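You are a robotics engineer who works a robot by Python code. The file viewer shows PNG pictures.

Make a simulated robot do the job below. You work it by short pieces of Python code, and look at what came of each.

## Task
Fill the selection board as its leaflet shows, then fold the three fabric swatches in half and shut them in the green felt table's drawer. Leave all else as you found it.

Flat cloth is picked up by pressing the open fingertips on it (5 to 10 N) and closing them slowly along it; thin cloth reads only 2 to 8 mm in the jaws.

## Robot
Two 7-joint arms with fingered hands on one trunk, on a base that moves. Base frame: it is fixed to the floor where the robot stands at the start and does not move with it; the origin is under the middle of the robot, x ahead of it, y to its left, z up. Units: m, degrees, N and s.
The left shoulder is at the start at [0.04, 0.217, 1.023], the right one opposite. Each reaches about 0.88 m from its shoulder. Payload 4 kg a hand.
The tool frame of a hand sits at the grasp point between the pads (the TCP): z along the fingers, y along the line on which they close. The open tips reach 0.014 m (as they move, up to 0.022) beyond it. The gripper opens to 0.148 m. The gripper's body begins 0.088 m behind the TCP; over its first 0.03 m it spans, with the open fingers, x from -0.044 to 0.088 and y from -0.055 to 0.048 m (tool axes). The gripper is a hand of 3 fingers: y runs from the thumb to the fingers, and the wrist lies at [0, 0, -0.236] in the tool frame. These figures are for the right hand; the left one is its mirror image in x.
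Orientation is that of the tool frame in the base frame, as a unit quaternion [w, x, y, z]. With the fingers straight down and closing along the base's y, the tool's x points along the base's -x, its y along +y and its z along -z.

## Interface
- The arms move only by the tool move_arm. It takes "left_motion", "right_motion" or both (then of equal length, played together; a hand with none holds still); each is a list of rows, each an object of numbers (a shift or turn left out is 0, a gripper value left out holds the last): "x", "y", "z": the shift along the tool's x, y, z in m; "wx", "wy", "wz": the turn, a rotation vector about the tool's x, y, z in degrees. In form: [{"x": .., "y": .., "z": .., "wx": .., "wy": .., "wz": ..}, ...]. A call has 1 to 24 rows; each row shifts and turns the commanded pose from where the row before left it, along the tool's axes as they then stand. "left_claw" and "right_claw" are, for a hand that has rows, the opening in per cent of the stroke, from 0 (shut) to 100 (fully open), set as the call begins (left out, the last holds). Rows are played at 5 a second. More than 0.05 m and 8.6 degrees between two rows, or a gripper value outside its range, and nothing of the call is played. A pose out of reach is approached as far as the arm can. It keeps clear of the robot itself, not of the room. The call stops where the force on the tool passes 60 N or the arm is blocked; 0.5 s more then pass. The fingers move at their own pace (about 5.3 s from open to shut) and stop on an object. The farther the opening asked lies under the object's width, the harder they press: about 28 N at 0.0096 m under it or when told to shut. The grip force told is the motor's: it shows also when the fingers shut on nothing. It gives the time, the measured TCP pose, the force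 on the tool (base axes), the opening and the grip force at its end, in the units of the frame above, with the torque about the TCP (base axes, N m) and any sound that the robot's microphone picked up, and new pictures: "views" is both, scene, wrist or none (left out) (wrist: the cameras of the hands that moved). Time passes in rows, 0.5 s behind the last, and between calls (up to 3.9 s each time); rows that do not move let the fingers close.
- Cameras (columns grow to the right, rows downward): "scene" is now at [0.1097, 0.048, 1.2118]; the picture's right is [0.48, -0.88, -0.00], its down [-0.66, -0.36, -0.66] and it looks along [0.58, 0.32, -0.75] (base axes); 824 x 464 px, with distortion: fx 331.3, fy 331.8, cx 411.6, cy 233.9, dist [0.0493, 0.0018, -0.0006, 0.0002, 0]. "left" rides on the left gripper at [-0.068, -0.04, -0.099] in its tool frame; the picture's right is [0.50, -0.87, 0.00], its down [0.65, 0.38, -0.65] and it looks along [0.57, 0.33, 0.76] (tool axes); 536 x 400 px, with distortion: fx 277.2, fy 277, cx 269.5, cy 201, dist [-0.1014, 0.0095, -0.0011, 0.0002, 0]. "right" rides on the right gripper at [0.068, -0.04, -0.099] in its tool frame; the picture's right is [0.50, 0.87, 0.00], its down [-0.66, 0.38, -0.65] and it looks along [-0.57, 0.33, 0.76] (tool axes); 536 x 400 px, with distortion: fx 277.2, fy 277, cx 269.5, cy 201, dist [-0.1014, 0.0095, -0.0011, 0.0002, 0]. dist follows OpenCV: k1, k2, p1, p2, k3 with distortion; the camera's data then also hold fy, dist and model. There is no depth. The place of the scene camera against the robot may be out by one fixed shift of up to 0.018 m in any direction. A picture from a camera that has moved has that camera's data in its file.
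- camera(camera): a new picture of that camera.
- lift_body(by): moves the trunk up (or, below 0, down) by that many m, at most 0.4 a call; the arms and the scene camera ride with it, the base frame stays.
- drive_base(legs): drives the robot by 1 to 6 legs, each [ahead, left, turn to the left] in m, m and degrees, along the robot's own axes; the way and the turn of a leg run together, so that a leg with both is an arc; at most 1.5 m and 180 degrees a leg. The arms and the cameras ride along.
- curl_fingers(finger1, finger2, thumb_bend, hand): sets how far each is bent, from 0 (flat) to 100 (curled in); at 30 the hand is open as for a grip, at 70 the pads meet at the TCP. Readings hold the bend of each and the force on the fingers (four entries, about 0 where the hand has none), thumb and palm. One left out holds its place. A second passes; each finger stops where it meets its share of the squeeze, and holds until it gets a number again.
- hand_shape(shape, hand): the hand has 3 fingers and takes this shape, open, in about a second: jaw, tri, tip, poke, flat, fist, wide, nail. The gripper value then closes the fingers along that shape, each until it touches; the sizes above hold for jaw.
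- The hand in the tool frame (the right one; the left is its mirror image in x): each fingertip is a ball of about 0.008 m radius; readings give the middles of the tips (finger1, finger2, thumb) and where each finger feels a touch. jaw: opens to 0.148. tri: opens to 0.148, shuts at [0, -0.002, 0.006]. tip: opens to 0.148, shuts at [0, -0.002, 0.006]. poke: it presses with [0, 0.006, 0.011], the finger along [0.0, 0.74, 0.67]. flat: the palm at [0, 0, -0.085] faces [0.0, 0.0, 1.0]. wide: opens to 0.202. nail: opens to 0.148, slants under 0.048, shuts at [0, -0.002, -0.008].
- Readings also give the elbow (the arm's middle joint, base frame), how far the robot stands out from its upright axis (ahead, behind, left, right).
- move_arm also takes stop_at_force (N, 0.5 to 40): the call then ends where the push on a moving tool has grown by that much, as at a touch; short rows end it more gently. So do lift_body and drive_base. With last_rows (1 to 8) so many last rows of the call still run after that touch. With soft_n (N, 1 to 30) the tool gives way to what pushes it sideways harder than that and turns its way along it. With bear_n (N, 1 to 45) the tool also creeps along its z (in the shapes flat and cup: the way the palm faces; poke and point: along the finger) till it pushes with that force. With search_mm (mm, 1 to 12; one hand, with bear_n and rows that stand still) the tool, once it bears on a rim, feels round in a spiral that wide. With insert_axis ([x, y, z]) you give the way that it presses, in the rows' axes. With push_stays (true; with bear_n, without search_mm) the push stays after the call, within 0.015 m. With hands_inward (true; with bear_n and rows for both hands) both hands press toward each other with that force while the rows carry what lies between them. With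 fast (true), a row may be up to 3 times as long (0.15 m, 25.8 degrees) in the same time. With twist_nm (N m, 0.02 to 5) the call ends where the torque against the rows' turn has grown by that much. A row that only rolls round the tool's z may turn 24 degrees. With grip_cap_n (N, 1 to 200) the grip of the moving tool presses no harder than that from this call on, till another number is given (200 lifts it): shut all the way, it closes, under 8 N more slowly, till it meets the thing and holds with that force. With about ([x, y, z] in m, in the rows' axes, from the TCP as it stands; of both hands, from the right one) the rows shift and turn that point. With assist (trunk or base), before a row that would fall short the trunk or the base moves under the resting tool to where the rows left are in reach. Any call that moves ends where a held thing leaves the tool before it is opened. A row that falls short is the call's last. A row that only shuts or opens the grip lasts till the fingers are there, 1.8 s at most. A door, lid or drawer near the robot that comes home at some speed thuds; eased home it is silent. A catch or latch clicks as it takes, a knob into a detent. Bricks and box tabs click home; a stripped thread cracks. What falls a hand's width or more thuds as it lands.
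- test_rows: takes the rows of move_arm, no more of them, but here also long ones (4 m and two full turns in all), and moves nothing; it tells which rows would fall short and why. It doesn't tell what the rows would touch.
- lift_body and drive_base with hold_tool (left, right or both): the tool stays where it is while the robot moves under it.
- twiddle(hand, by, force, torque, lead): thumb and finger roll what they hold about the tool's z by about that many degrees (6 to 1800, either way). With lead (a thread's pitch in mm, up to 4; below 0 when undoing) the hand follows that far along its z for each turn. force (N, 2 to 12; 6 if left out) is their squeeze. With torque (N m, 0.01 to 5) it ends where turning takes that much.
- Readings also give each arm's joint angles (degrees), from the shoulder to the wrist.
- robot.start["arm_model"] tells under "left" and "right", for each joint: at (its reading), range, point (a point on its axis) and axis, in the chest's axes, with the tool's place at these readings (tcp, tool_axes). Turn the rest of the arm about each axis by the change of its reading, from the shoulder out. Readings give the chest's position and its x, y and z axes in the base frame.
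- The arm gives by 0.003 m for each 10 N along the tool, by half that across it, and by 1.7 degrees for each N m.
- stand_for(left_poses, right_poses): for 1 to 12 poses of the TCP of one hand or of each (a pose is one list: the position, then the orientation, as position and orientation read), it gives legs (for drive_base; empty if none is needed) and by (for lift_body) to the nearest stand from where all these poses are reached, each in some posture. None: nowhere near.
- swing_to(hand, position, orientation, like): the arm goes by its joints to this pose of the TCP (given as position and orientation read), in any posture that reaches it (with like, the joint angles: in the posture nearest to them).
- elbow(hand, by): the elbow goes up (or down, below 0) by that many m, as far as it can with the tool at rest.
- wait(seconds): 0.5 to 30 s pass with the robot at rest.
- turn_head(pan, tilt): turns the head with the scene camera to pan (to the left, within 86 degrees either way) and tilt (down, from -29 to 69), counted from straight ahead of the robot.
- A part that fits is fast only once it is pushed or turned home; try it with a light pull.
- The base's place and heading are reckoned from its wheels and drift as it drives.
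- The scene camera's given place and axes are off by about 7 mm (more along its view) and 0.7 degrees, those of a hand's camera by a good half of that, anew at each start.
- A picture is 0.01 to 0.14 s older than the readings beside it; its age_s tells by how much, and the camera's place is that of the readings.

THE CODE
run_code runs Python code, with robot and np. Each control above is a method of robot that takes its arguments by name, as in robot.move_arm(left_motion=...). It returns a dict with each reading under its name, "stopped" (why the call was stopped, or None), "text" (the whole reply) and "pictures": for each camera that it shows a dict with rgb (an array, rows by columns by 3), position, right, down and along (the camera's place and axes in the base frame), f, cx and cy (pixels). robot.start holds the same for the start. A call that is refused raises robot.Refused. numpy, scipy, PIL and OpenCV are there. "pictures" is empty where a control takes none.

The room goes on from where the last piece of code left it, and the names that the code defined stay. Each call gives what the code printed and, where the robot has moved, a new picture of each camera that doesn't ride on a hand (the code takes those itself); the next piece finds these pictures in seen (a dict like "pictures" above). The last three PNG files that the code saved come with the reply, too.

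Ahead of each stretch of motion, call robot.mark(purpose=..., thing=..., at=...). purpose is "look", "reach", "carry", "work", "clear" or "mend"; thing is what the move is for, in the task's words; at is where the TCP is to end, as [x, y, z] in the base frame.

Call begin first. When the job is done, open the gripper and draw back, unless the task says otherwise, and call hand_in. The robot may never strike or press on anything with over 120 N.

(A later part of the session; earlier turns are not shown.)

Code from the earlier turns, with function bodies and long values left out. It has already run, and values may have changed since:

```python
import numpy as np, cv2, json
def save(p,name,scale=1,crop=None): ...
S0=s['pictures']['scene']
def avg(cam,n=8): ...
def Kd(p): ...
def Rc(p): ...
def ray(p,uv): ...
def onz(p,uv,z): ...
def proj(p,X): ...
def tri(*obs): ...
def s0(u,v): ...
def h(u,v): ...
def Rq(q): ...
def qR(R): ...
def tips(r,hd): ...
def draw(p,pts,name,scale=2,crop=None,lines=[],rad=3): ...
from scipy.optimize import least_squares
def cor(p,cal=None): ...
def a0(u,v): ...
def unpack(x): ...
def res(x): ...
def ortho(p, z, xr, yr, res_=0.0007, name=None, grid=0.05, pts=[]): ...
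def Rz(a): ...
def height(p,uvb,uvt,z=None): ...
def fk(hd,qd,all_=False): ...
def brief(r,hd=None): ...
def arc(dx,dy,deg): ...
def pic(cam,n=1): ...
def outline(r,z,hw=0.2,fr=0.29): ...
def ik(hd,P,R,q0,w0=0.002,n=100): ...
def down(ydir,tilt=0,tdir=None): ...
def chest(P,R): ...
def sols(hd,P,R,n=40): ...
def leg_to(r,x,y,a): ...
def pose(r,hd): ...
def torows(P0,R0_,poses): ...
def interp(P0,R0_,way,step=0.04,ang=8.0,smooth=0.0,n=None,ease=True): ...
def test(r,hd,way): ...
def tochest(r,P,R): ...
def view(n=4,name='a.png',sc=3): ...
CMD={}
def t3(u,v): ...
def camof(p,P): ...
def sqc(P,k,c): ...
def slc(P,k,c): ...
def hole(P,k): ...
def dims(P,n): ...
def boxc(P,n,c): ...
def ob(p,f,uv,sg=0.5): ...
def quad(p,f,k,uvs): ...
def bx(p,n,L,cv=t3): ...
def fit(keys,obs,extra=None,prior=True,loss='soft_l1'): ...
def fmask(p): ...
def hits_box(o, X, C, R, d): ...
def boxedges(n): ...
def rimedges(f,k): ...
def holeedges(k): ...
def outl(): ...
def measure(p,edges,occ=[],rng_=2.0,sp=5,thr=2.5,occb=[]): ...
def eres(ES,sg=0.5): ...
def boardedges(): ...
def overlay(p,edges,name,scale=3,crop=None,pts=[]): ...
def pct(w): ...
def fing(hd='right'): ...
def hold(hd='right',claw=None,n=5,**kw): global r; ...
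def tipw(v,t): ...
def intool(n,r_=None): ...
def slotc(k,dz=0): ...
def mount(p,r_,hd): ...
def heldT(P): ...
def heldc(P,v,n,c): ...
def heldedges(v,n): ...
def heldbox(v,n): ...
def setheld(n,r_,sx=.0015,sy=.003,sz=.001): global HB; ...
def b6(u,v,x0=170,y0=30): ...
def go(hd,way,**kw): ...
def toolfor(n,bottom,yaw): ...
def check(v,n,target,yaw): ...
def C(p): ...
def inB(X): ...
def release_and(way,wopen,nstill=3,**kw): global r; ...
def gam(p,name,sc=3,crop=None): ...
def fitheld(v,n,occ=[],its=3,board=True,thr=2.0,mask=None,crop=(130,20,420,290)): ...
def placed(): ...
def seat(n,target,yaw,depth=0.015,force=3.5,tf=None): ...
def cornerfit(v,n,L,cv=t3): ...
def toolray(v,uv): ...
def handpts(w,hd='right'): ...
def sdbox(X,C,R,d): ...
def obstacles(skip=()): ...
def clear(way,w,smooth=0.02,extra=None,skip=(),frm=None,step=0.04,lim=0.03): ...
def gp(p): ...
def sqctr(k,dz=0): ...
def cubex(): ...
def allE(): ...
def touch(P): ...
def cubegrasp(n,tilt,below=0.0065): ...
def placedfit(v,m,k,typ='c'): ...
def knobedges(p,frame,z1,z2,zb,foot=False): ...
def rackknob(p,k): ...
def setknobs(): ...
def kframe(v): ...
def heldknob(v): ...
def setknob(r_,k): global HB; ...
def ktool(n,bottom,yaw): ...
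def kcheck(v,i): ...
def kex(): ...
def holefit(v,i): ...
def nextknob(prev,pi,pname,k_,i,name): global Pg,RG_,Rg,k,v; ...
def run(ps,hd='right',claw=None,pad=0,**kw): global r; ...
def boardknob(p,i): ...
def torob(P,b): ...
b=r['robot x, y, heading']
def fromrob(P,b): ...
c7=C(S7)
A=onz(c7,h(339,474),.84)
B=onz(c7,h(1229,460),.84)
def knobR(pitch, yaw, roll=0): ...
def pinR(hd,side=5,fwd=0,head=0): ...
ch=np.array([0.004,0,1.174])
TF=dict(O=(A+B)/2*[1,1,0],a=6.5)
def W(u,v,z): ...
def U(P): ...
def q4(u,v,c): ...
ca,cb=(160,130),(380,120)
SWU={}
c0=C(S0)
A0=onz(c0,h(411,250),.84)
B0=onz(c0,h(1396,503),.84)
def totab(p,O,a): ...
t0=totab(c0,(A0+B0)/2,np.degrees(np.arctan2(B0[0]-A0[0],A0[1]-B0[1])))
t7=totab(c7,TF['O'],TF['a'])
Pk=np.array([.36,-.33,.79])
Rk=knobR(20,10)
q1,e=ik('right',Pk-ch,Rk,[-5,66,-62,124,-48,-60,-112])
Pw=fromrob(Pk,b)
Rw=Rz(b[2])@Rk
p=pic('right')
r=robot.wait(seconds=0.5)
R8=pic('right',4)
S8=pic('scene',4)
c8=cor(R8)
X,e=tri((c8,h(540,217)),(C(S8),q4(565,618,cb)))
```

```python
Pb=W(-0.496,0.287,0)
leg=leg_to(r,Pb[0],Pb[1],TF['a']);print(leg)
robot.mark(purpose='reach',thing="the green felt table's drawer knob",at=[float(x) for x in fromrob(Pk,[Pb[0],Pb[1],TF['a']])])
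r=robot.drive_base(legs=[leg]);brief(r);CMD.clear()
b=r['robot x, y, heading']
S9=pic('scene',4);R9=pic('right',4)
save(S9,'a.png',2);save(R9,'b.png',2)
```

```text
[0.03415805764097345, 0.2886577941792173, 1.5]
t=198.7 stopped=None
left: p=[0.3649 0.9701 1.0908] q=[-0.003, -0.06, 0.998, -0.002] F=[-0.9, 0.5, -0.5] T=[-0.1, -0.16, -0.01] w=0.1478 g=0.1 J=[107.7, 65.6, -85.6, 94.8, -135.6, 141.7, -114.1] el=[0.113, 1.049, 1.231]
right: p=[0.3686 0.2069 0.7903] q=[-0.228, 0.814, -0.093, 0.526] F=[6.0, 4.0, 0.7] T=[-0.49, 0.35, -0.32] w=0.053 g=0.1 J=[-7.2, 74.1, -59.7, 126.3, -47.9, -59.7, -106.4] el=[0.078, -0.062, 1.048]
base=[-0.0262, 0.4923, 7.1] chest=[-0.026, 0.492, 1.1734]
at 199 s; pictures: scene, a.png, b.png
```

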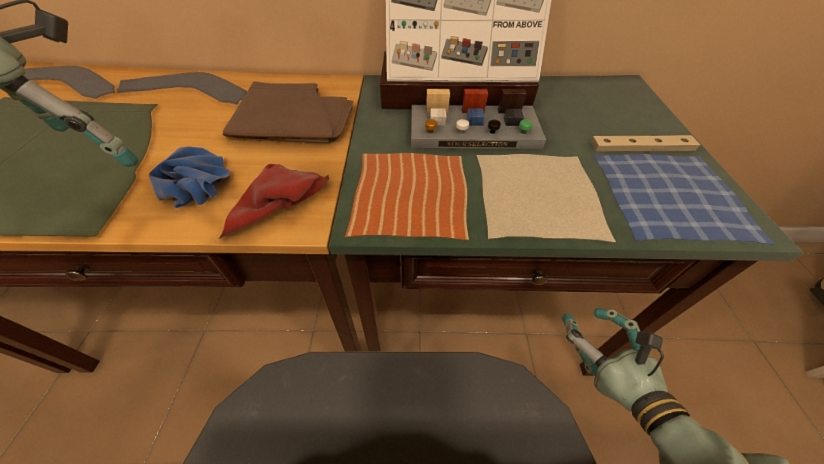

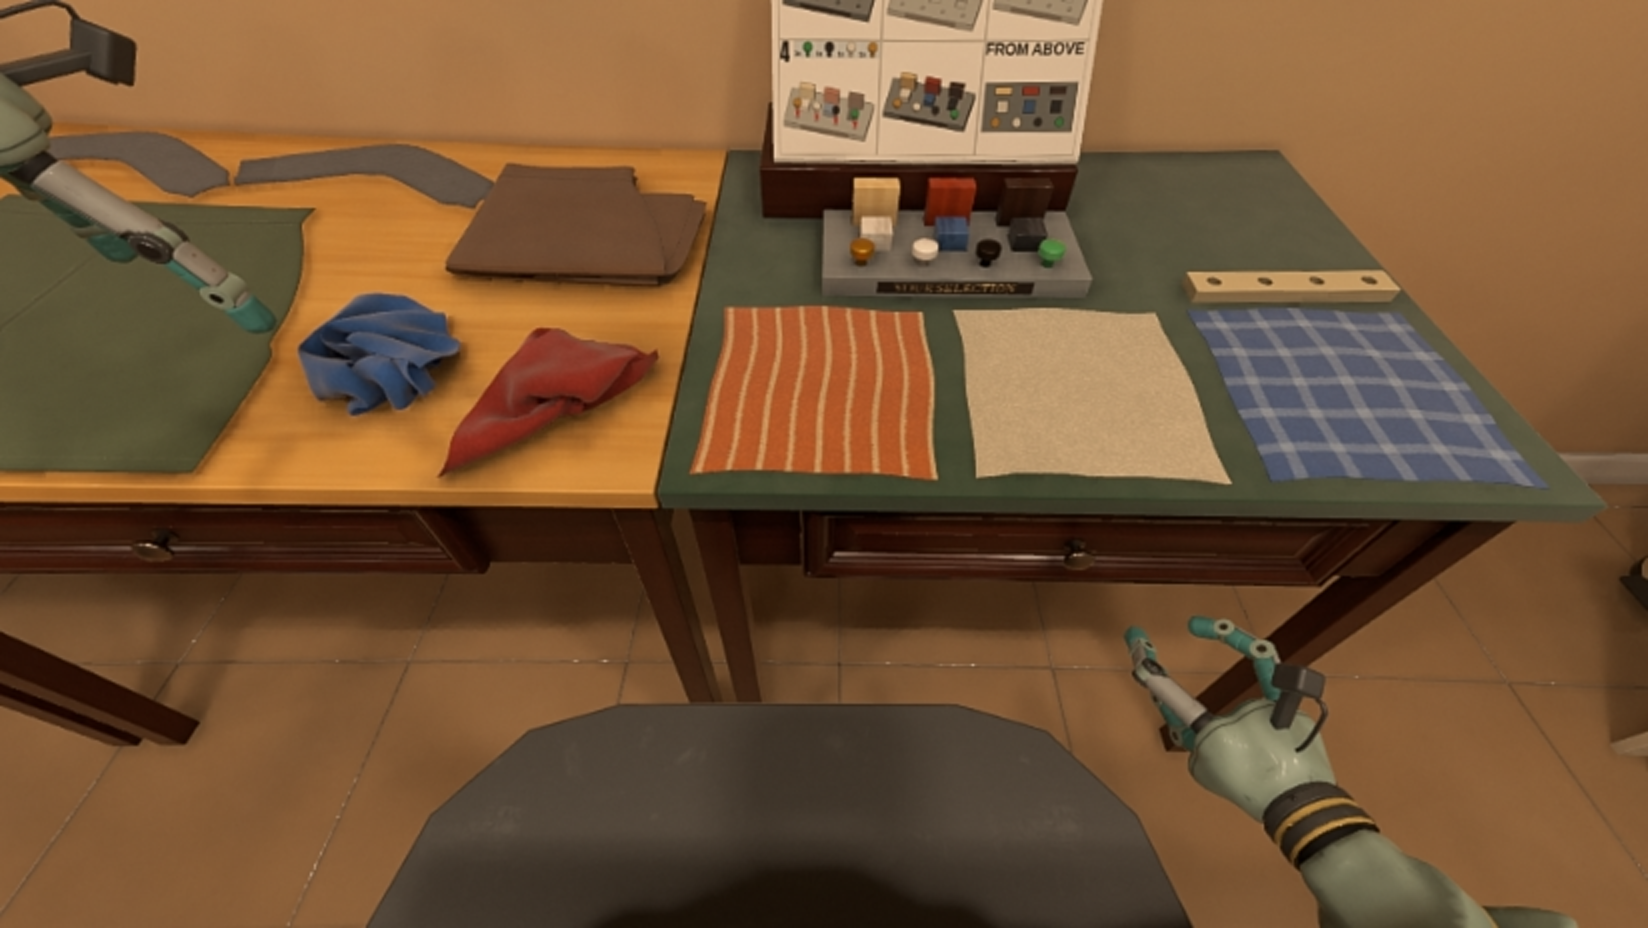

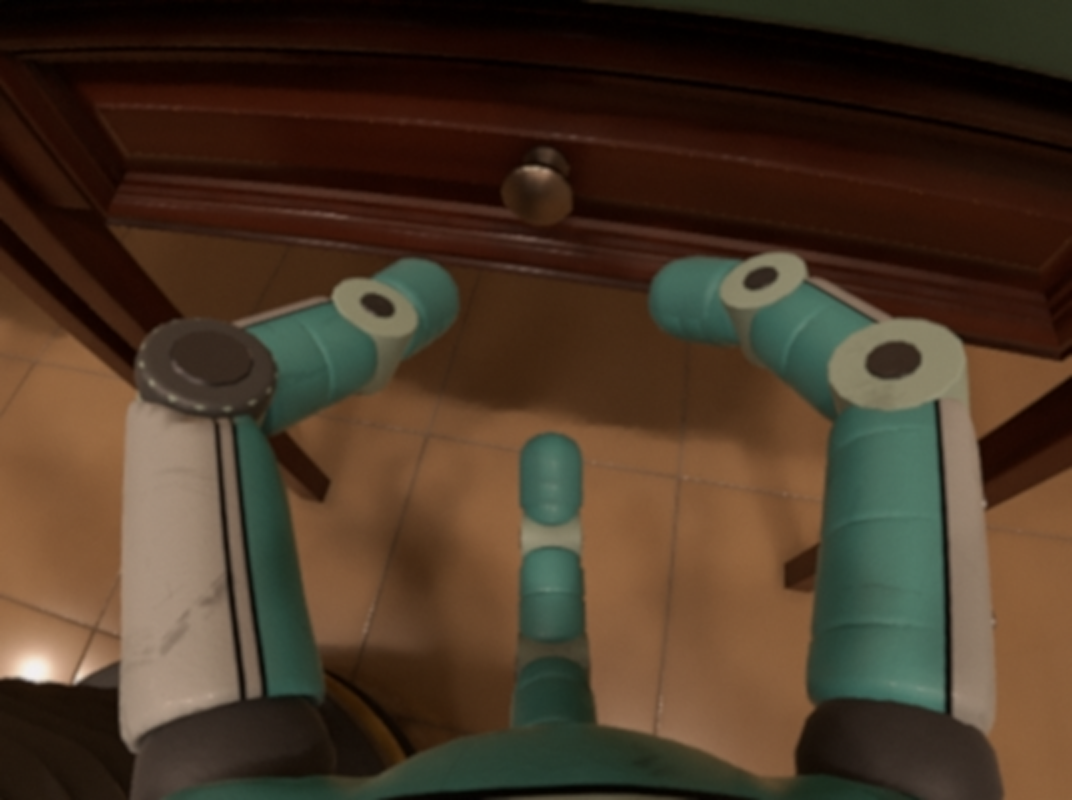

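```python
def fitTF(p,pairs,z=.84):
    c=C(p);X=np.array([onz(c,uv,k[2] if len(k)>2 else z)[:2] for uv,k in pairs]);Y=np.array([k[:2] for uv,k in pairs])
    f=lambda x:(Y@Rz(x[2])[:2,:2].T+x[:2]-X).ravel()
    o=least_squares(f,[*TF['O'][:2],TF['a']]);TF['O']=np.array([*o.x[:2],0]);TF['a']=float(o.x[2]);print('TF',o.x.round(4),'res mm',(o.fun*1000).round(1).reshape(-1,2).tolist())
    b=r['robot x, y, heading'];print('base in table',U([b[0],b[1],0]).round(4),round(b[2]-TF['a'],2))
TC=dict(fl=(0,.4465),fr=(0,-.4465),bl=U(onz(c7,h(524,139),.84))[:2],br=U(onz(c7,h(1060,139),.84))[:2]);print(TC)
fitTF(S9,[(h(659,492),TC['fl']),(h(1604,505),TC['fr']),(h(728,151),TC['bl']),(h(1280,151),TC['br']),(h(691,472),SWU['orange'][0]),(h(726,307),SWU['orange'][1]),(h(923,312),SWU['orange'][2]),(h(938,480),SWU['orange'][3]),(h(1231,484),SWU['cream'][3]),(h(1156,314),SWU['cream'][2])])
c9=cor(R9)
X,e=tri((c9,h(538,194)),(C(S9),h(1077,559)));print(U(X),e)
X,e=tri((c9,h(1060,356)),(C(S9),h(1321,586)));print(U(X),e)
X,e=tri((c9,h(107,222)),(C(S9),h(806,576)));print(U(X),e)
# right camera only, two stands
t8=totab(c8,(A+B)/2,6.5);t9=totab(c9,TF['O'],TF['a'])
print(tri((t8,h(39,112)),(t9,h(538,194))),tri((t8,h(540,217)),(t9,h(1060,356))),tri((t8,h(57,94)),(t9,h(546,163))))
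d=np.linalg.norm(t9['position']-[0,0,.73]);print(d,70/2/277*d)
save(gam(R9['rgb']) if True else R9,'a.png',3,crop=(130,0,536,200))
```

```text
{'fl': (0, 0.4465), 'fr': (0, -0.4465), 'bl': array([0.7092, 0.4474]), 'br': array([ 0.7077, -0.4471])}
TF [0.4998 0.2525 6.3527] res mm [[0.5, -0.4], [-0.5, 0.2], [1.2, -1.5], [-2.8, 1.6], [-1.3, -0.2], [-1.7, -0.2], [-0.1, 0.1], [0.4, -0.2], [0.5, -0.1], [3.7, 0.7]]
base in table [-0.4962  0.2966  0.    ] 0.75
[ 0.0006 -0.0012  0.7261] [0.0005, 0.0005]
[ 0.0089 -0.3008  0.6644] [0.0011, 0.0011]
[0.0158 0.3036 0.6545] [0.001, 0.001]
(array([-0.0022, -0.0021,  0.7294]), [0.0002, 0.0002]) (array([ 0.015 , -0.3069,  0.6575]), [0.0004, 0.0004]) (array([ 0.0175, -0.0019,  0.73  ]), [0.0009, 0.0009])
0.2672623211777654 0.03376960736903172
Traceback (most recent call last):
  File "code79", line 16, in <module>
    save(gam(R9['rgb']) if True else R9,'a.png',3,crop=(130,0,536,200))
         ~~~^^^^^^^^^^^
TypeError: gam() missing 1 required positional argument: 'name'
at 199 s; pictures: none, as the robot has not moved
```

```python
for x in (.65,.655,.66,.665,.67):
    q,e=ik('right',np.array([x,-.088,.846])-ch,pinR('right'),[72,6,-60,43,99,-113,-82]);print(x,q.round(),round(e,4))
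Rk=Rz(TF['a'])@knobR(10,4)
KN=np.array([-0.001,-0.002,0.729])
Pg=W(KN[0]+.001,KN[1],KN[2]+.001)
way=[(Pg-Rk[:,2]*.05,Rk),(Pg,Rk)]
test(r,'right',way+[(W(-.22,KN[1],KN[2]),Rk)])
robot.mark(purpose='reach',thing="the green felt table's drawer knob",at=[float(x) for x in Pg])
go('right',way,step=.025,smooth=.025)
R10=pic('right',3);save(R10,'a.png',2);fing('right')
print([U(t).round(4) for t in tips(r,'right')])
```

```text
0.65 [  73.    4.  -60.   39.   97. -111.  -85.] 0.0
0.655 [  73.    3.  -60.   35.   97. -109.  -88.] 0.0
0.66 [  75.    1.  -60.   30.   96. -108.  -91.] 0.0
0.665 [  76.   -1.  -60.   24.   95. -105.  -96.] 0.0
0.67 [  79.   -5.  -62.   12.   95. -101. -104.] 0.0004
every row is in reach
right fingertips at the last pose, as now bent (base frame): [[0.295, 0.198, 0.744], [0.281, 0.225, 0.695], [0.285, 0.256, 0.745]]
t=200.9 stopped=None
right: p=[0.4981 0.2494 0.7299] q=[-0.219, 0.754, -0.132, 0.605] F=[1.6, 3.2, 2.3] T=[-0.4, 0.16, -0.73] w=0.0526 g=0.1 J=[7.7, 49.5, -57.8, 98.5, -54.5, -53.1, -106.8] el=[0.118, 0.027, 0.922]
base=[-0.0262, 0.4921, 7.1] chest=[-0.0269, 0.4909, 1.1735]
  err mm [-1.9 -1.1 -0.1] deg [-0.15 -0.13 -0.35]
   ["right joints allow a turn about the tool's z of: [360.0, -110.0]"]
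  tips [[0.029, 0.0174, 0.005], [-0.0298, 0.0179, 0.007], [0.0001, -0.033, 0.006]] bend [56.0, 56.0, 56.0] ff [4.8, 0.1, 0.0, 0.0, 0.0, 0.0] {'right_touch': [[0.0315, 0.0124, 0.0136], None, None]}
[array([ 0.0076, -0.0318,  0.7453]), array([-0.0011, -0.0035,  0.6945]), array([0.0049, 0.0262, 0.7451])]
at 201 s; pictures: scene, a.png
```

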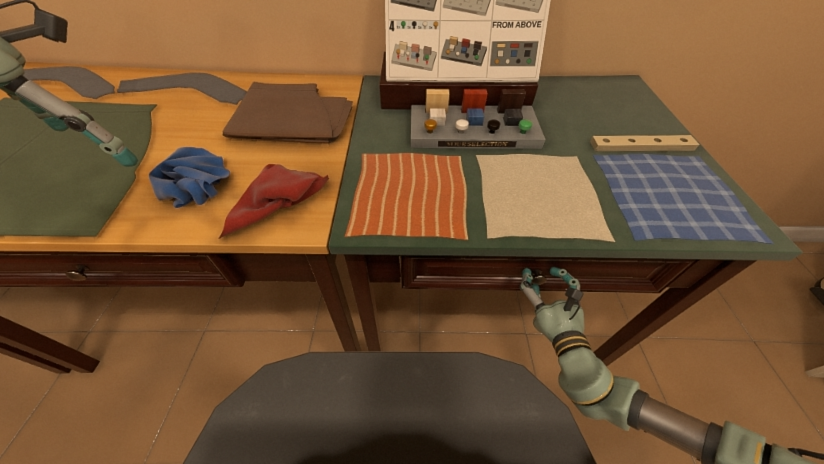

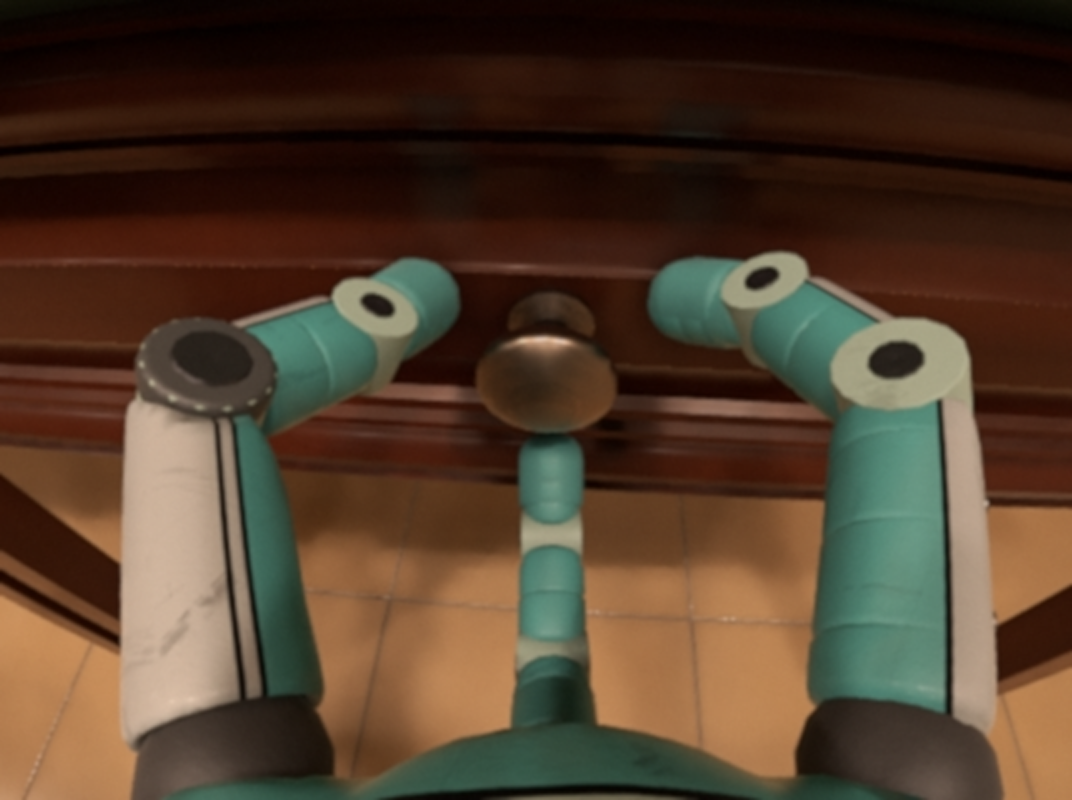

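```python
robot.mark(purpose='work',thing="open the green felt table's drawer",at=[float(x) for x in W(-.22,KN[1],KN[2])])
hold('right',claw=0,n=6,grip_cap_n=25)
F0=np.array(r['right_contact_force'])
P1=Pg+Rz(TF['a'])@[-.025,0,0]
go('right',[(P1,Rk)],step=.008,ease=False,stop_at_force=20);fing('right')
print(np.array(r['right_contact_force'])-F0)
p=pic('right',2);save(p,'a.png',2)
```

```text
t=204.3 stopped=None
right: p=[0.5026 0.2492 0.7311] q=[-0.218, 0.751, -0.134, 0.609] F=[10.8, 4.1, 1.0] T=[-0.35, -0.12, -0.89] w=0.0207 g=24.9 J=[7.9, 49.1, -57.5, 98.2, -54.7, -53.5, -106.6] el=[0.119, 0.029, 0.921]
base=[-0.0261, 0.4922, 7.1] chest=[-0.025, 0.4912, 1.1734]
  tips [[0.0089, 0.0062, 0.0029], [-0.0152, 0.0085, 0.0048], [0.0, -0.0174, 0.0051]] bend [70.0, 65.0, 64.0] ff [28.8, 20.4, 0.0, 0.0, 23.7, 0.1] {'right_touch': [[0.0092, 0.0026, 0.0093], [-0.0141, 0.0089, -0.0011], [0.0001, -0.0176, -0.0003]]}
t=205.8 stopped=None
right: p=[0.4799 0.2466 0.7312] q=[-0.218, 0.751, -0.134, 0.609] F=[9.7, 1.8, 0.6] T=[0.02, -0.16, -0.34] w=0.0211 g=25.1 J=[4.6, 50.3, -57.1, 100.9, -55.5, -56.0, -105.7] el=[0.105, 0.022, 0.9241]
base=[-0.0261, 0.4922, 7.1] chest=[-0.0245, 0.4915, 1.1734]
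  err mm [ 4.7 -1.1  1.2] deg [-0.08 -0.61 -0.74]
   ["right joints allow a turn about the tool's z of: [360.0, -110.0]"]
  tips [[0.0089, 0.0062, 0.0029], [-0.0152, 0.0085, 0.0048], [0.0, -0.0174, 0.0051]] bend [70.0, 65.0, 64.0] ff [27.1, 21.5, 0.0, 0.0, 23.5, 0.0] {'right_touch': [[0.0088, 0.0037, 0.0075], [-0.0148, 0.0084, -0.0003], [-0.0012, -0.0173, -0.0016]]}
[-1.1 -2.3 -0.4]
at 206 s; pictures: scene, a.png
```

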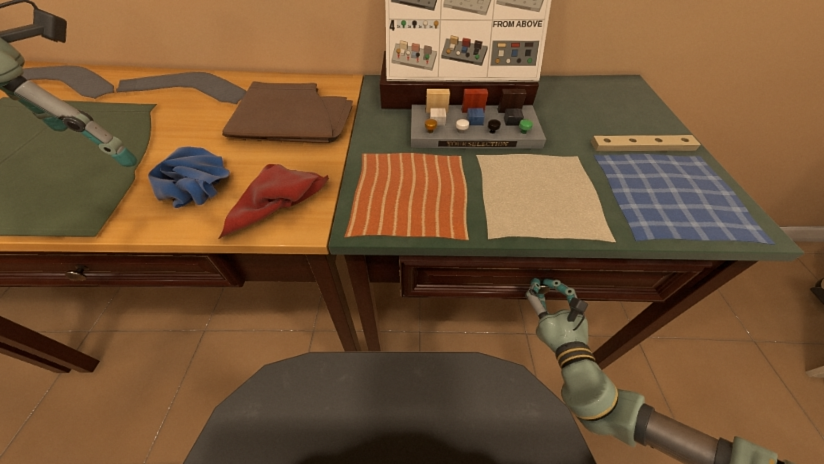

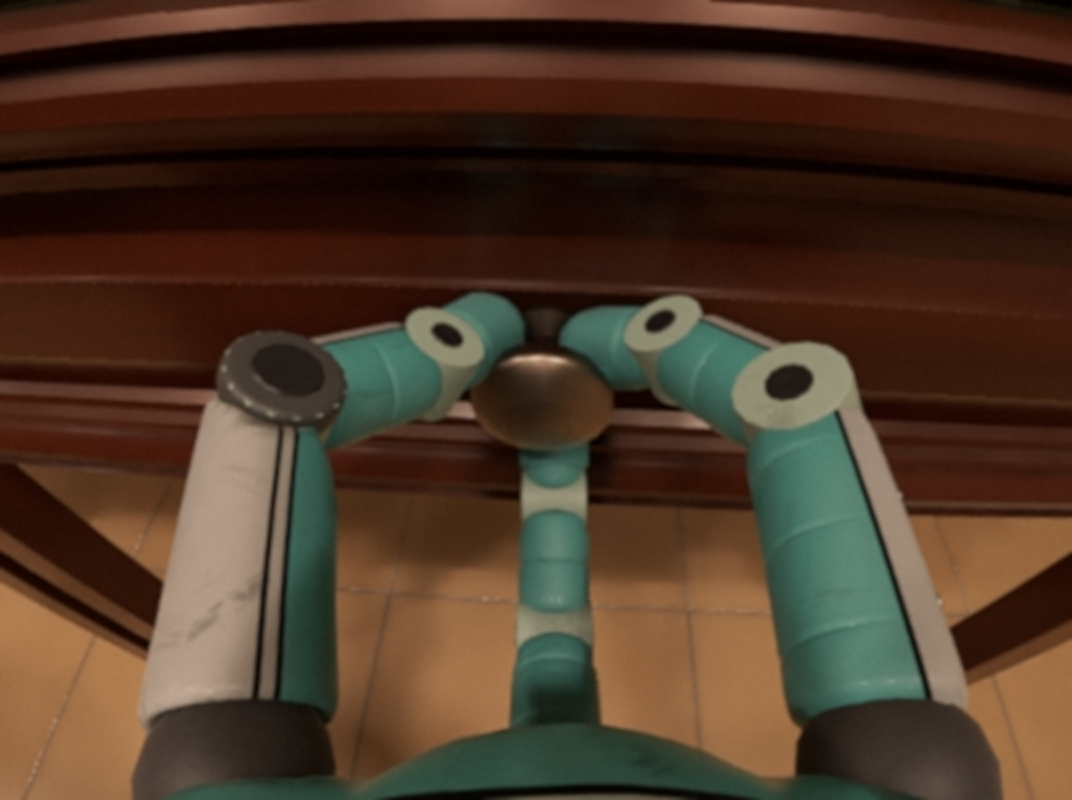

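```python
Pc,Rc_=CMD['right']
P2=Pc+Rz(TF['a'])@[-.197,0,0]
go('right',[(P2,Rc_)],step=.02,soft_n=8);fing('right')
print(U(r['right_position']))
R11=pic('right',3);save(R11,'a.png',2);S11=pic('scene',4);save(S11,'b.png',2)
```

```text
t=208.6 stopped=None
right: p=[0.2843 0.2249 0.7313] q=[-0.217, 0.749, -0.134, 0.611] F=[9.1, 2.4, 0.1] T=[0.03, -0.27, -0.35] w=0.0211 g=25.4 J=[-22.9, 55.4, -57.3, 112.0, -69.3, -77.3, -92.6] el=[-0.002, -0.013, 0.958]
base=[-0.0262, 0.4922, 7.1] chest=[-0.0252, 0.4913, 1.1734]
  err mm [ 4.9 -1.   1.3] deg [-0.15 -0.91 -0.89]
   ["right joints allow a turn about the tool's z of: [270.0, -80.0]"]
  tips [[0.0084, 0.0052, 0.0039], [-0.0152, 0.0085, 0.0048], [-0.0001, -0.0173, 0.0037]] bend [70.0, 65.0, 64.0] ff [27.7, 20.9, 0.1, 0.0, 26.1, 0.0] {'right_touch': [[0.0079, 0.0033, 0.0075], [-0.0149, 0.0086, -0.0005], [-0.0015, -0.0168, -0.001]]}
[-0.2172 -0.0036  0.7313]
at 209 s; pictures: scene, a.png, b.png
```

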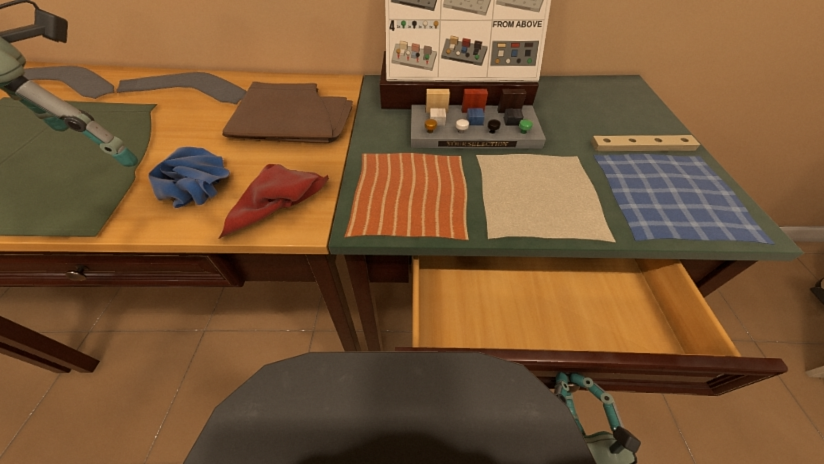

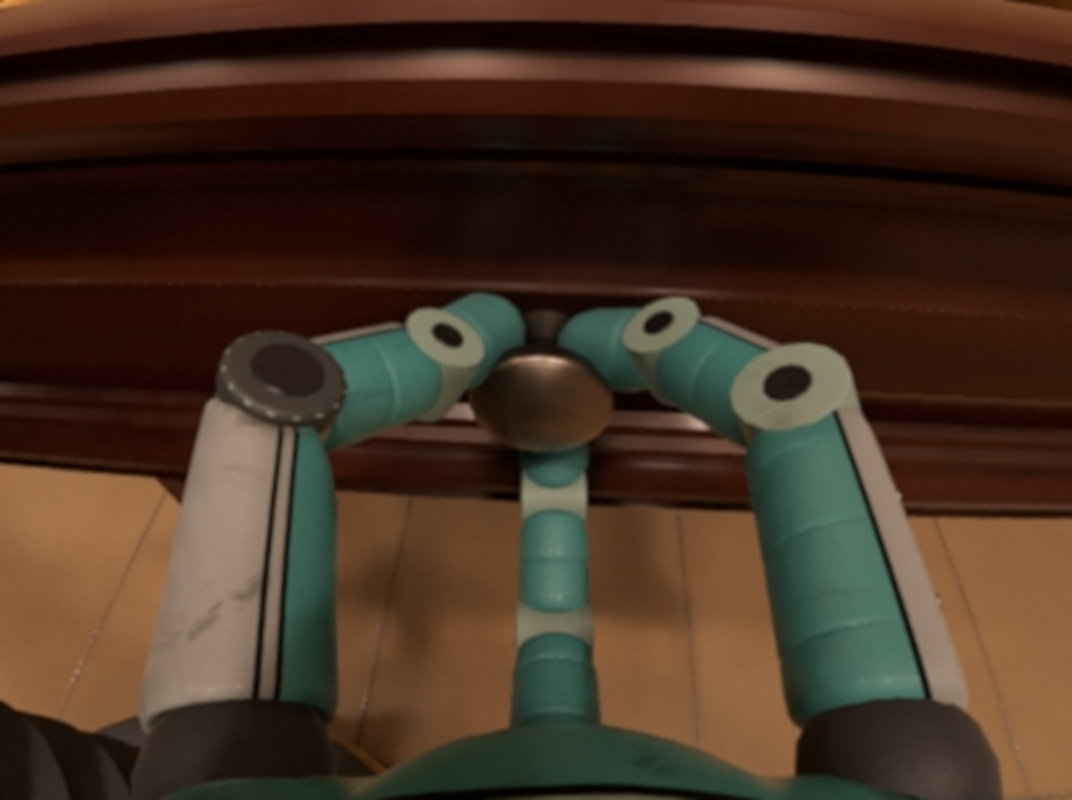

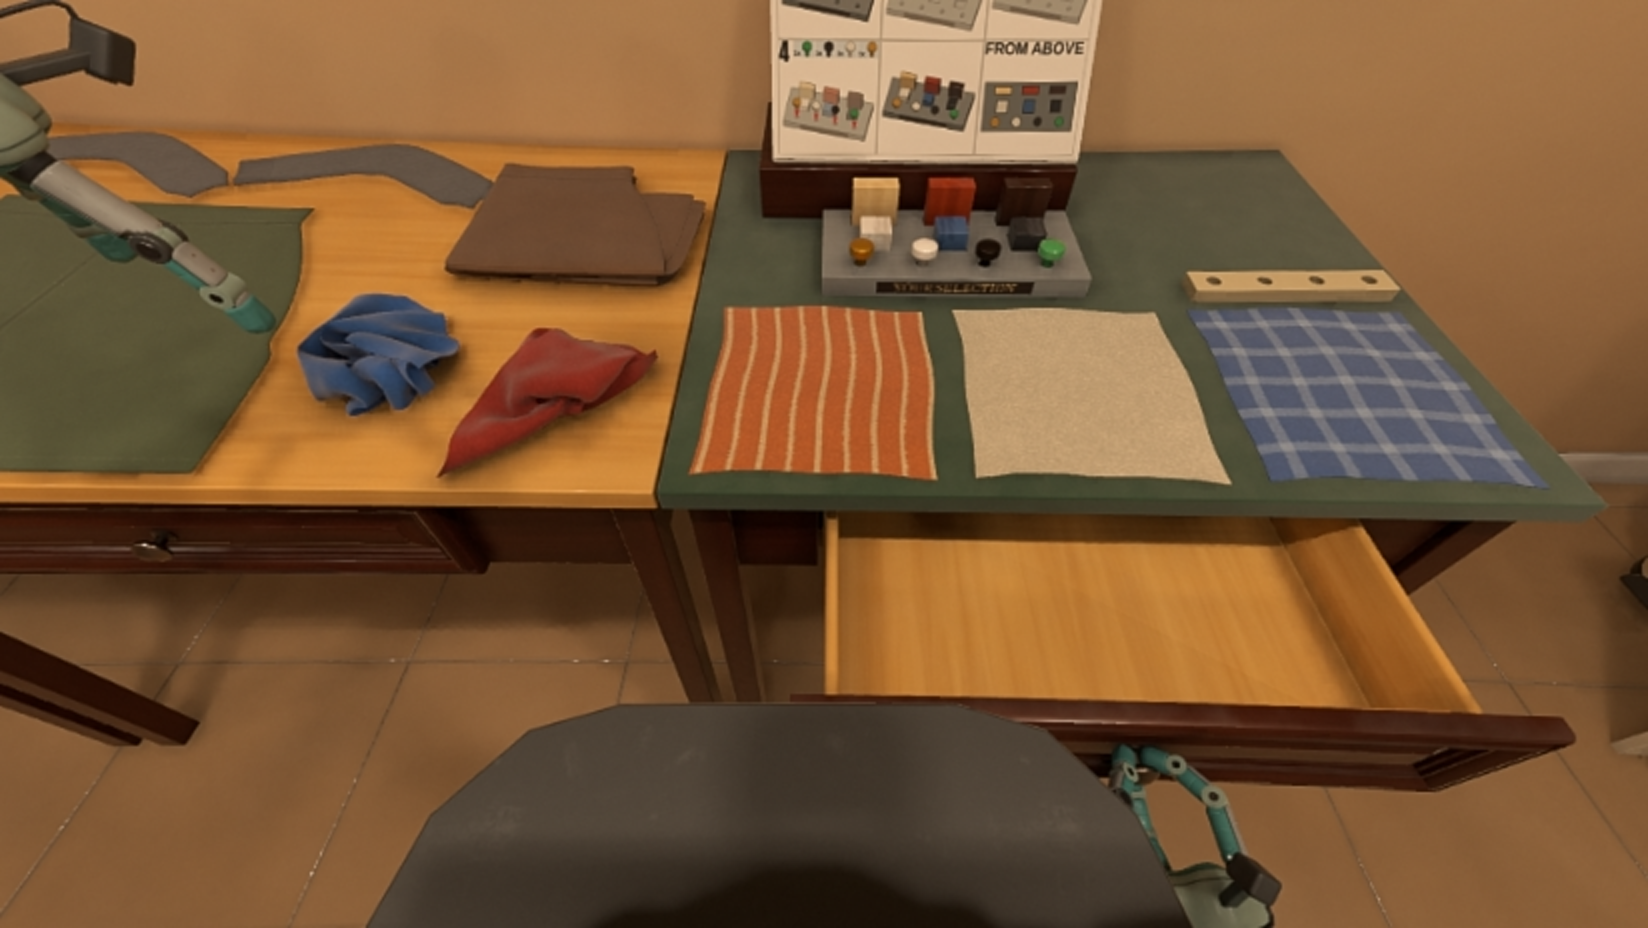

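```python
t11=totab(C(S11),TF['O'],TF['a'])
def onax(p,uv,ax,val):
    o,v=ray(p,uv);return (o+v*(val-o[ax])/v[ax]).round(4)
print('front ll',onax(t11,h(1437,791),0,-.208),'front ur outer',onax(t11,h(1575,741),1,-.305),'ur inner',onax(t11,h(1561,718),1,-.305), onax(t11,h(1561,718),2,.80))
for z in (.77,.78,.79,.80): print(z,'side top R in',onax(t11,h(1352,521),2,z),onax(t11,h(1468,711),2,z),'out',onax(t11,h(1481,712),2,z),'L',onax(t11,h(838,600),2,z),onax(t11,h(825,600),2,z))
for z in (.66,.67,.68,.69): print(z,'floor',onax(t11,h(1283,545),2,z),onax(t11,h(1371,708),2,z))
c11=cor(R11);print(torob(c11['position'],b))
for uv in [(0,700),(50,718),(97,738)]:
    o,v=ray(c11,h(*uv));o=torob(o,b);v=v@Rz(b[2]);print([(o+v*(y-o[1])/v[1]).round(3) for y in (-.2,-.15,-.1,0)])
save(S11,'a.png',4,crop=(560,240,824,410))
```

```text
front ll [-0.208  -0.3079  0.6586] front ur outer [-0.2072 -0.305   0.8093] ur inner [-0.1906 -0.305   0.8114] [-0.1863 -0.3171  0.8   ]
0.77 side top R in [ 0.0269 -0.2818  0.77  ] [-0.1725 -0.2778  0.77  ] out [-0.1729 -0.2879  0.77  ] L [-0.079   0.2674  0.77  ] [-0.0792  0.2803  0.77  ]
0.78 side top R in [ 0.0197 -0.2723  0.78  ] [-0.1763 -0.2684  0.78  ] out [-0.1767 -0.2783  0.78  ] L [-0.0844  0.2676  0.78  ] [-0.0846  0.2804  0.78  ]
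0.79 side top R in [ 0.0126 -0.2628  0.79  ] [-0.1801 -0.259   0.79  ] out [-0.1805 -0.2687  0.79  ] L [-0.0898  0.2679  0.79  ] [-0.09    0.2804  0.79  ]
0.8 side top R in [ 0.0054 -0.2533  0.8   ] [-0.1839 -0.2495  0.8   ] out [-0.1842 -0.2591  0.8   ] L [-0.0951  0.2682  0.8   ] [-0.0953  0.2805  0.8   ]
0.66 floor [ 0.0674 -0.2868  0.66  ] [-0.1315 -0.2879  0.66  ]
0.67 floor [ 0.0608 -0.2787  0.67  ] [-0.1353 -0.2798  0.67  ]
0.68 floor [ 0.0542 -0.2706  0.68  ] [-0.1391 -0.2717  0.68  ]
0.69 floor [ 0.0475 -0.2625  0.69  ] [-0.1429 -0.2636  0.69  ]
[ 0.1883 -0.305   0.8265]
[array([ 0.198, -0.2  ,  0.72 ]), array([ 0.203, -0.15 ,  0.669]), array([ 0.208, -0.1  ,  0.618]), array([0.217, 0.   , 0.516])]
[array([ 0.198, -0.2  ,  0.705]), array([ 0.203, -0.15 ,  0.647]), array([ 0.207, -0.1  ,  0.589]), array([0.217, 0.   , 0.473])]
[array([ 0.197, -0.2  ,  0.687]), array([ 0.201, -0.15 ,  0.621]), array([ 0.205, -0.1  ,  0.555]), array([0.214, 0.   , 0.423])]
at 209 s; pictures: a.png
```

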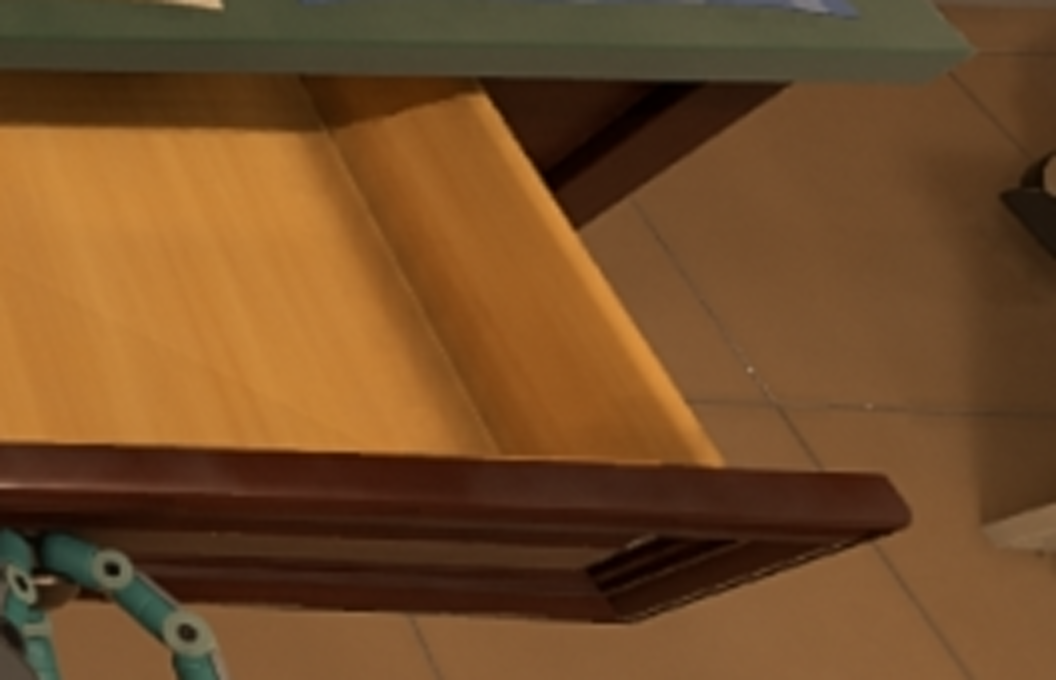

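```python
DR=dict(out=.22)
def boxes():
    d=DR['out']
    return dict(top=((0,.71),(-.447,1.5),(.81,.84)),front=((.012-d,.032-d),(-.307,.307),(.657,.809)),frontin=((.032-d,.044-d),(-.28,.28),(.67,.782)),
      knob=((-.01-d,.012-d),(-.018,.014),(.713,.745)),sl=((.03-d,.3),(.268,.281),(.67,.782)),sr=((.03-d,.3),(-.281,-.268),(.67,.782)),floor=((.03-d,.3),(-.28,.28),(.66,.681)),
      apron=((.03,.05),(.285,.4),(.67,.81)),apron2=((.03,.05),(-.4,-.285),(.67,.81)),board=((.305,.52),(-.05,.31),(.84,.9)),rack=((.31,.36),(-.43,-.17),(.84,.87)))
def clear(hd,P,R,w,skip=()):
    S=handpts(w,hd);X=U(S[:,:3]@R.T+P);o={}
    for k,bx in boxes().items():
        if k in skip: continue
        bx=np.array(bx);d=np.linalg.norm(np.maximum(np.maximum(bx[:,0]-X,X-bx[:,1]),0),axis=1)-S[:,3];o[k]=d.min()
    k=min(o,key=o.get);return k,round(o[k],3)
def TR(R): return Rz(TF['a'])@R
def simq(hd,ps,w=None,q=None,every=1,skip=()):
    q=np.array(r[hd+'_joint angles']) if q is None else q
    for i,(P,R) in enumerate(ps):
        q,e=ik(hd,*tochest(r,P,R),q,w0=.003)
        if i%every==0 or i==len(ps)-1: print(i,U(P).round(3),q.round(),round(e,4),clear(hd,P,R,w,skip) if w is not None else '')
    return q
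PL=W(.07,.45,.98);RL=TR(pinR('left'))
q1,e=ik('left',*tochest(r,PL,RL),[75,25,-78,80,100,-105,-45]);print(q1.round(),e)
q0=np.array(r['left_joint angles']);Cc=np.array(r['chest axes']).T;cp=np.array(r['chest position'])
for t in np.linspace(0,1,11):
    p,R,pp,_=fk('left',q0+(q1-q0)*t,True);print(round(t,1),U(Cc@p+cp).round(2),U(Cc@pp[5]+cp).round(2),U(Cc@pp[3]+cp).round(2))
print('B+ with forward lean')
for P,f in (([.37,.1,.79],0),([.42,.1,.74],15),([.48,.1,.70],30)):
    so=sols('left',np.array(P)-ch,pinR('left',5,f),40);print(f,[(s[1].tolist(),s[2]) for s in so if s[1][5]>0 and s[1][2]<-40][::2])
```

```text
[  87.   28.  -77.   80.  129. -120.  -58.] 2.6385378111013025e-06
0.0 [-0.06  0.73  1.09] [-0.06  0.73  1.33] [-0.3   0.83  1.23]
0.1 [-0.01  0.64  1.1 ] [-0.04  0.7   1.32] [-0.28  0.82  1.23]
0.2 [0.02 0.53 1.14] [-0.02  0.68  1.32] [-0.25  0.81  1.23]
0.3 [0.06 0.45 1.21] [-0.    0.66  1.31] [-0.23  0.79  1.23]
0.4 [0.1  0.42 1.3 ] [0.01 0.63 1.3 ] [-0.21  0.78  1.22]
0.5 [0.17 0.43 1.34] [0.03 0.61 1.29] [-0.2   0.76  1.21]
0.6 [0.24 0.47 1.31] [0.04 0.58 1.27] [-0.18  0.74  1.21]
0.7 [0.27 0.49 1.22] [0.05 0.55 1.26] [-0.16  0.72  1.2 ]
0.8 [0.24 0.48 1.11] [0.06 0.53 1.24] [-0.15  0.7   1.19]
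0.9 [0.16 0.46 1.02] [0.07 0.5  1.23] [-0.14  0.68  1.18]
1.0 [0.07 0.45 0.98] [0.07 0.47 1.21] [-0.13  0.66  1.16]
B+ with forward lean
0 [([34.0, 24.0, -48.0, 121.0, 164.0, 155.0, 31.0], np.float64(0.0)), ([56.0, 34.0, -78.0, 121.0, -154.0, 113.0, 76.0], np.float64(10.0)), ([67.0, 34.0, -92.0, 121.0, -144.0, 98.0, 88.0], np.float64(20.0)), ([82.0, 31.0, -112.0, 121.0, -132.0, 78.0, 102.0], np.float64(23.0)), ([89.0, 29.0, -121.0, 121.0, -128.0, 69.0, 109.0], np.float64(23.0)), ([93.0, 26.0, -126.0, 121.0, -126.0, 63.0, 112.0], np.float64(21.0))]
15 [([27.0, 24.0, -49.0, 117.0, 164.0, 126.0, 42.0], np.float64(0.0)), ([61.0, 34.0, -96.0, 117.0, -164.0, 92.0, 92.0], np.float64(0.0)), ([66.0, 33.0, -103.0, 117.0, -161.0, 87.0, 98.0], np.float64(3.0)), ([72.0, 31.0, -111.0, 117.0, -158.0, 81.0, 105.0], np.float64(6.0)), ([85.0, 25.0, -128.0, 117.0, -153.0, 67.0, 123.0], np.float64(11.0))]
30 [([22.0, 22.0, -49.0, 108.0, 161.0, 98.0, 52.0], np.float64(3.0)), ([25.0, 25.0, -55.0, 108.0, 164.0, 96.0, 58.0], np.float64(0.0))]
at 209 s; pictures: none, as the robot has not moved
```

```python
robot.mark(purpose='reach',thing='the orange striped swatch',at=[float(x) for x in PL])
try:
    r=robot.swing_to(hand='left',position=[float(x) for x in PL],orientation=[float(x) for x in qR(RL)],like=[float(x) for x in q1])
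    CMD['left']=(PL,RL);brief(r)
except robot.Refused as e: print('refused',e)
L12=pic('left',3);save(L12,'a.png',2)
```

```text
t=216.5 stopped=None
left: p=[0.5196 0.7078 0.9802] q=[0.037, 0.892, -0.45, 0.023] F=[-3.8, -6.2, -1.3] T=[1.05, -0.77, -0.1] w=0.1478 g=0.1 J=[88.3, 28.8, -78.6, 81.1, 130.1, -118.7, -58.1] el=[0.298, 0.9, 1.171]
right: p=[0.2838 0.2248 0.7313] q=[-0.218, 0.749, -0.134, 0.611] F=[8.4, 3.0, -0.1] T=[0.04, -0.32, -0.28] w=0.0211 g=25.2 J=[-23.1, 55.4, -57.3, 112.0, -69.6, -77.5, -92.5] el=[-0.003, -0.013, 0.958]
base=[-0.0261, 0.4922, 7.1] chest=[-0.0243, 0.4903, 1.1737]
at 216 s; pictures: scene, a.png
```

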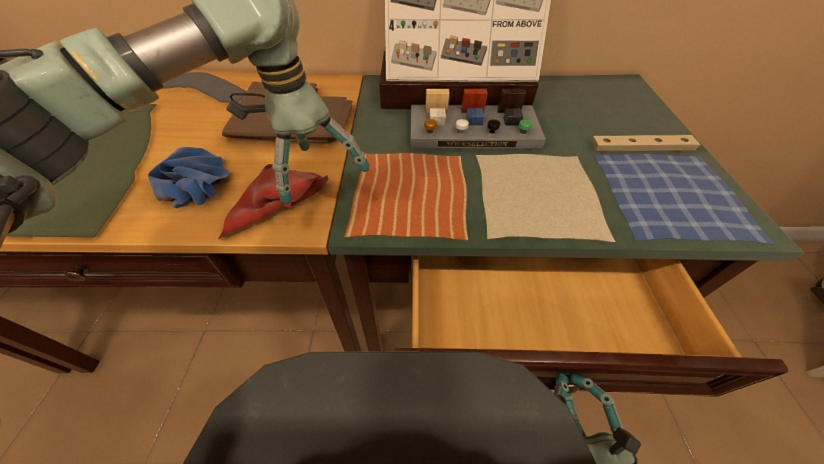

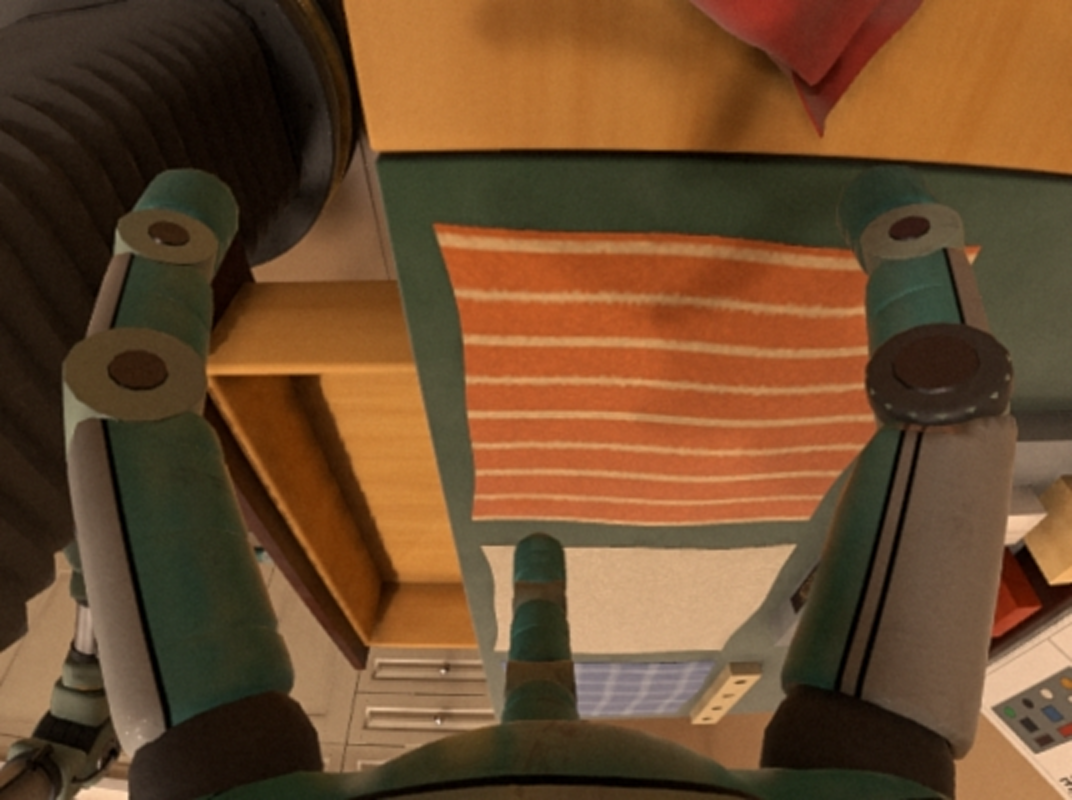

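```python
t12=totab(cor(L12),TF['O'],TF['a']);print(t12['position'])
for n,uv in [('nl',(433,224)),('fl',(981,246)),('nr',(472,520)),('midl',(690,235)),('midr',(640,524)),('cream nl',(481,546)),('cream fl',(796,545)),('table fl',(377,155))]: print(n,onax(t12,h(*uv),2,.842 if n!='table fl' else .84))
print('drawer inner top near-left',onax(t12,h(216,377),1,.268),'right',onax(t12,h(368,641),1,-.268),'floor right',onax(t12,h(385,583),1,-.268),'front top right',onax(t12,h(362,668),1,-.307))
print(tri((t12,h(433,224)),(t11,h(691,472))),tri((t12,h(981,246)),(t11,h(726,307))),tri((t12,h(472,520)),(t11,h(937,480))))
for uv in [(27,633),(25,603),(54,580),(55,556)]:
    print([onax(t12,h(*uv),1,v) for v in (.297-.1,.297-.15)])
draw(cor(L12),tips(r,'left'),'a.png',2)
save(L12,'b.png',4,crop=(0,130,270,400))
```

```text
[0.0683 0.5428 1.0737]
nl [0.0194 0.4226 0.842 ]
fl [0.2852 0.4162 0.842 ]
nr [0.0153 0.178  0.842 ]
midl [0.1372 0.4171 0.842 ]
midr [0.1451 0.1718 0.842 ]
cream nl [0.019  0.1387 0.842 ]
cream fl [0.2829 0.1348 0.842 ]
table fl [-0.0008  0.454   0.84  ]
drawer inner top near-left [-0.1778  0.268   0.7766] right [-0.1868 -0.268   0.7704] floor right [-0.178  -0.268   0.6769] front top right [-0.2003 -0.307   0.7974]
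(array([0.0212, 0.4199, 0.8425]), [0.0033, 0.0033]) (array([0.294 , 0.4113, 0.8375]), [0.0035, 0.0035]) (array([0.0163, 0.1704, 0.84  ]), [0.003, 0.003])
[array([-0.2809,  0.197 ,  0.9539]), array([-0.3314,  0.147 ,  0.9365])]
[array([-0.2959,  0.197 ,  0.9327]), array([-0.3486,  0.147 ,  0.9124])]
[array([-0.2826,  0.197 ,  0.9135]), array([-0.3333,  0.147 ,  0.8904])]
[array([-0.2934,  0.197 ,  0.8944]), array([-0.3457,  0.147 ,  0.8685])]
at 216 s; pictures: a.png, b.png
```

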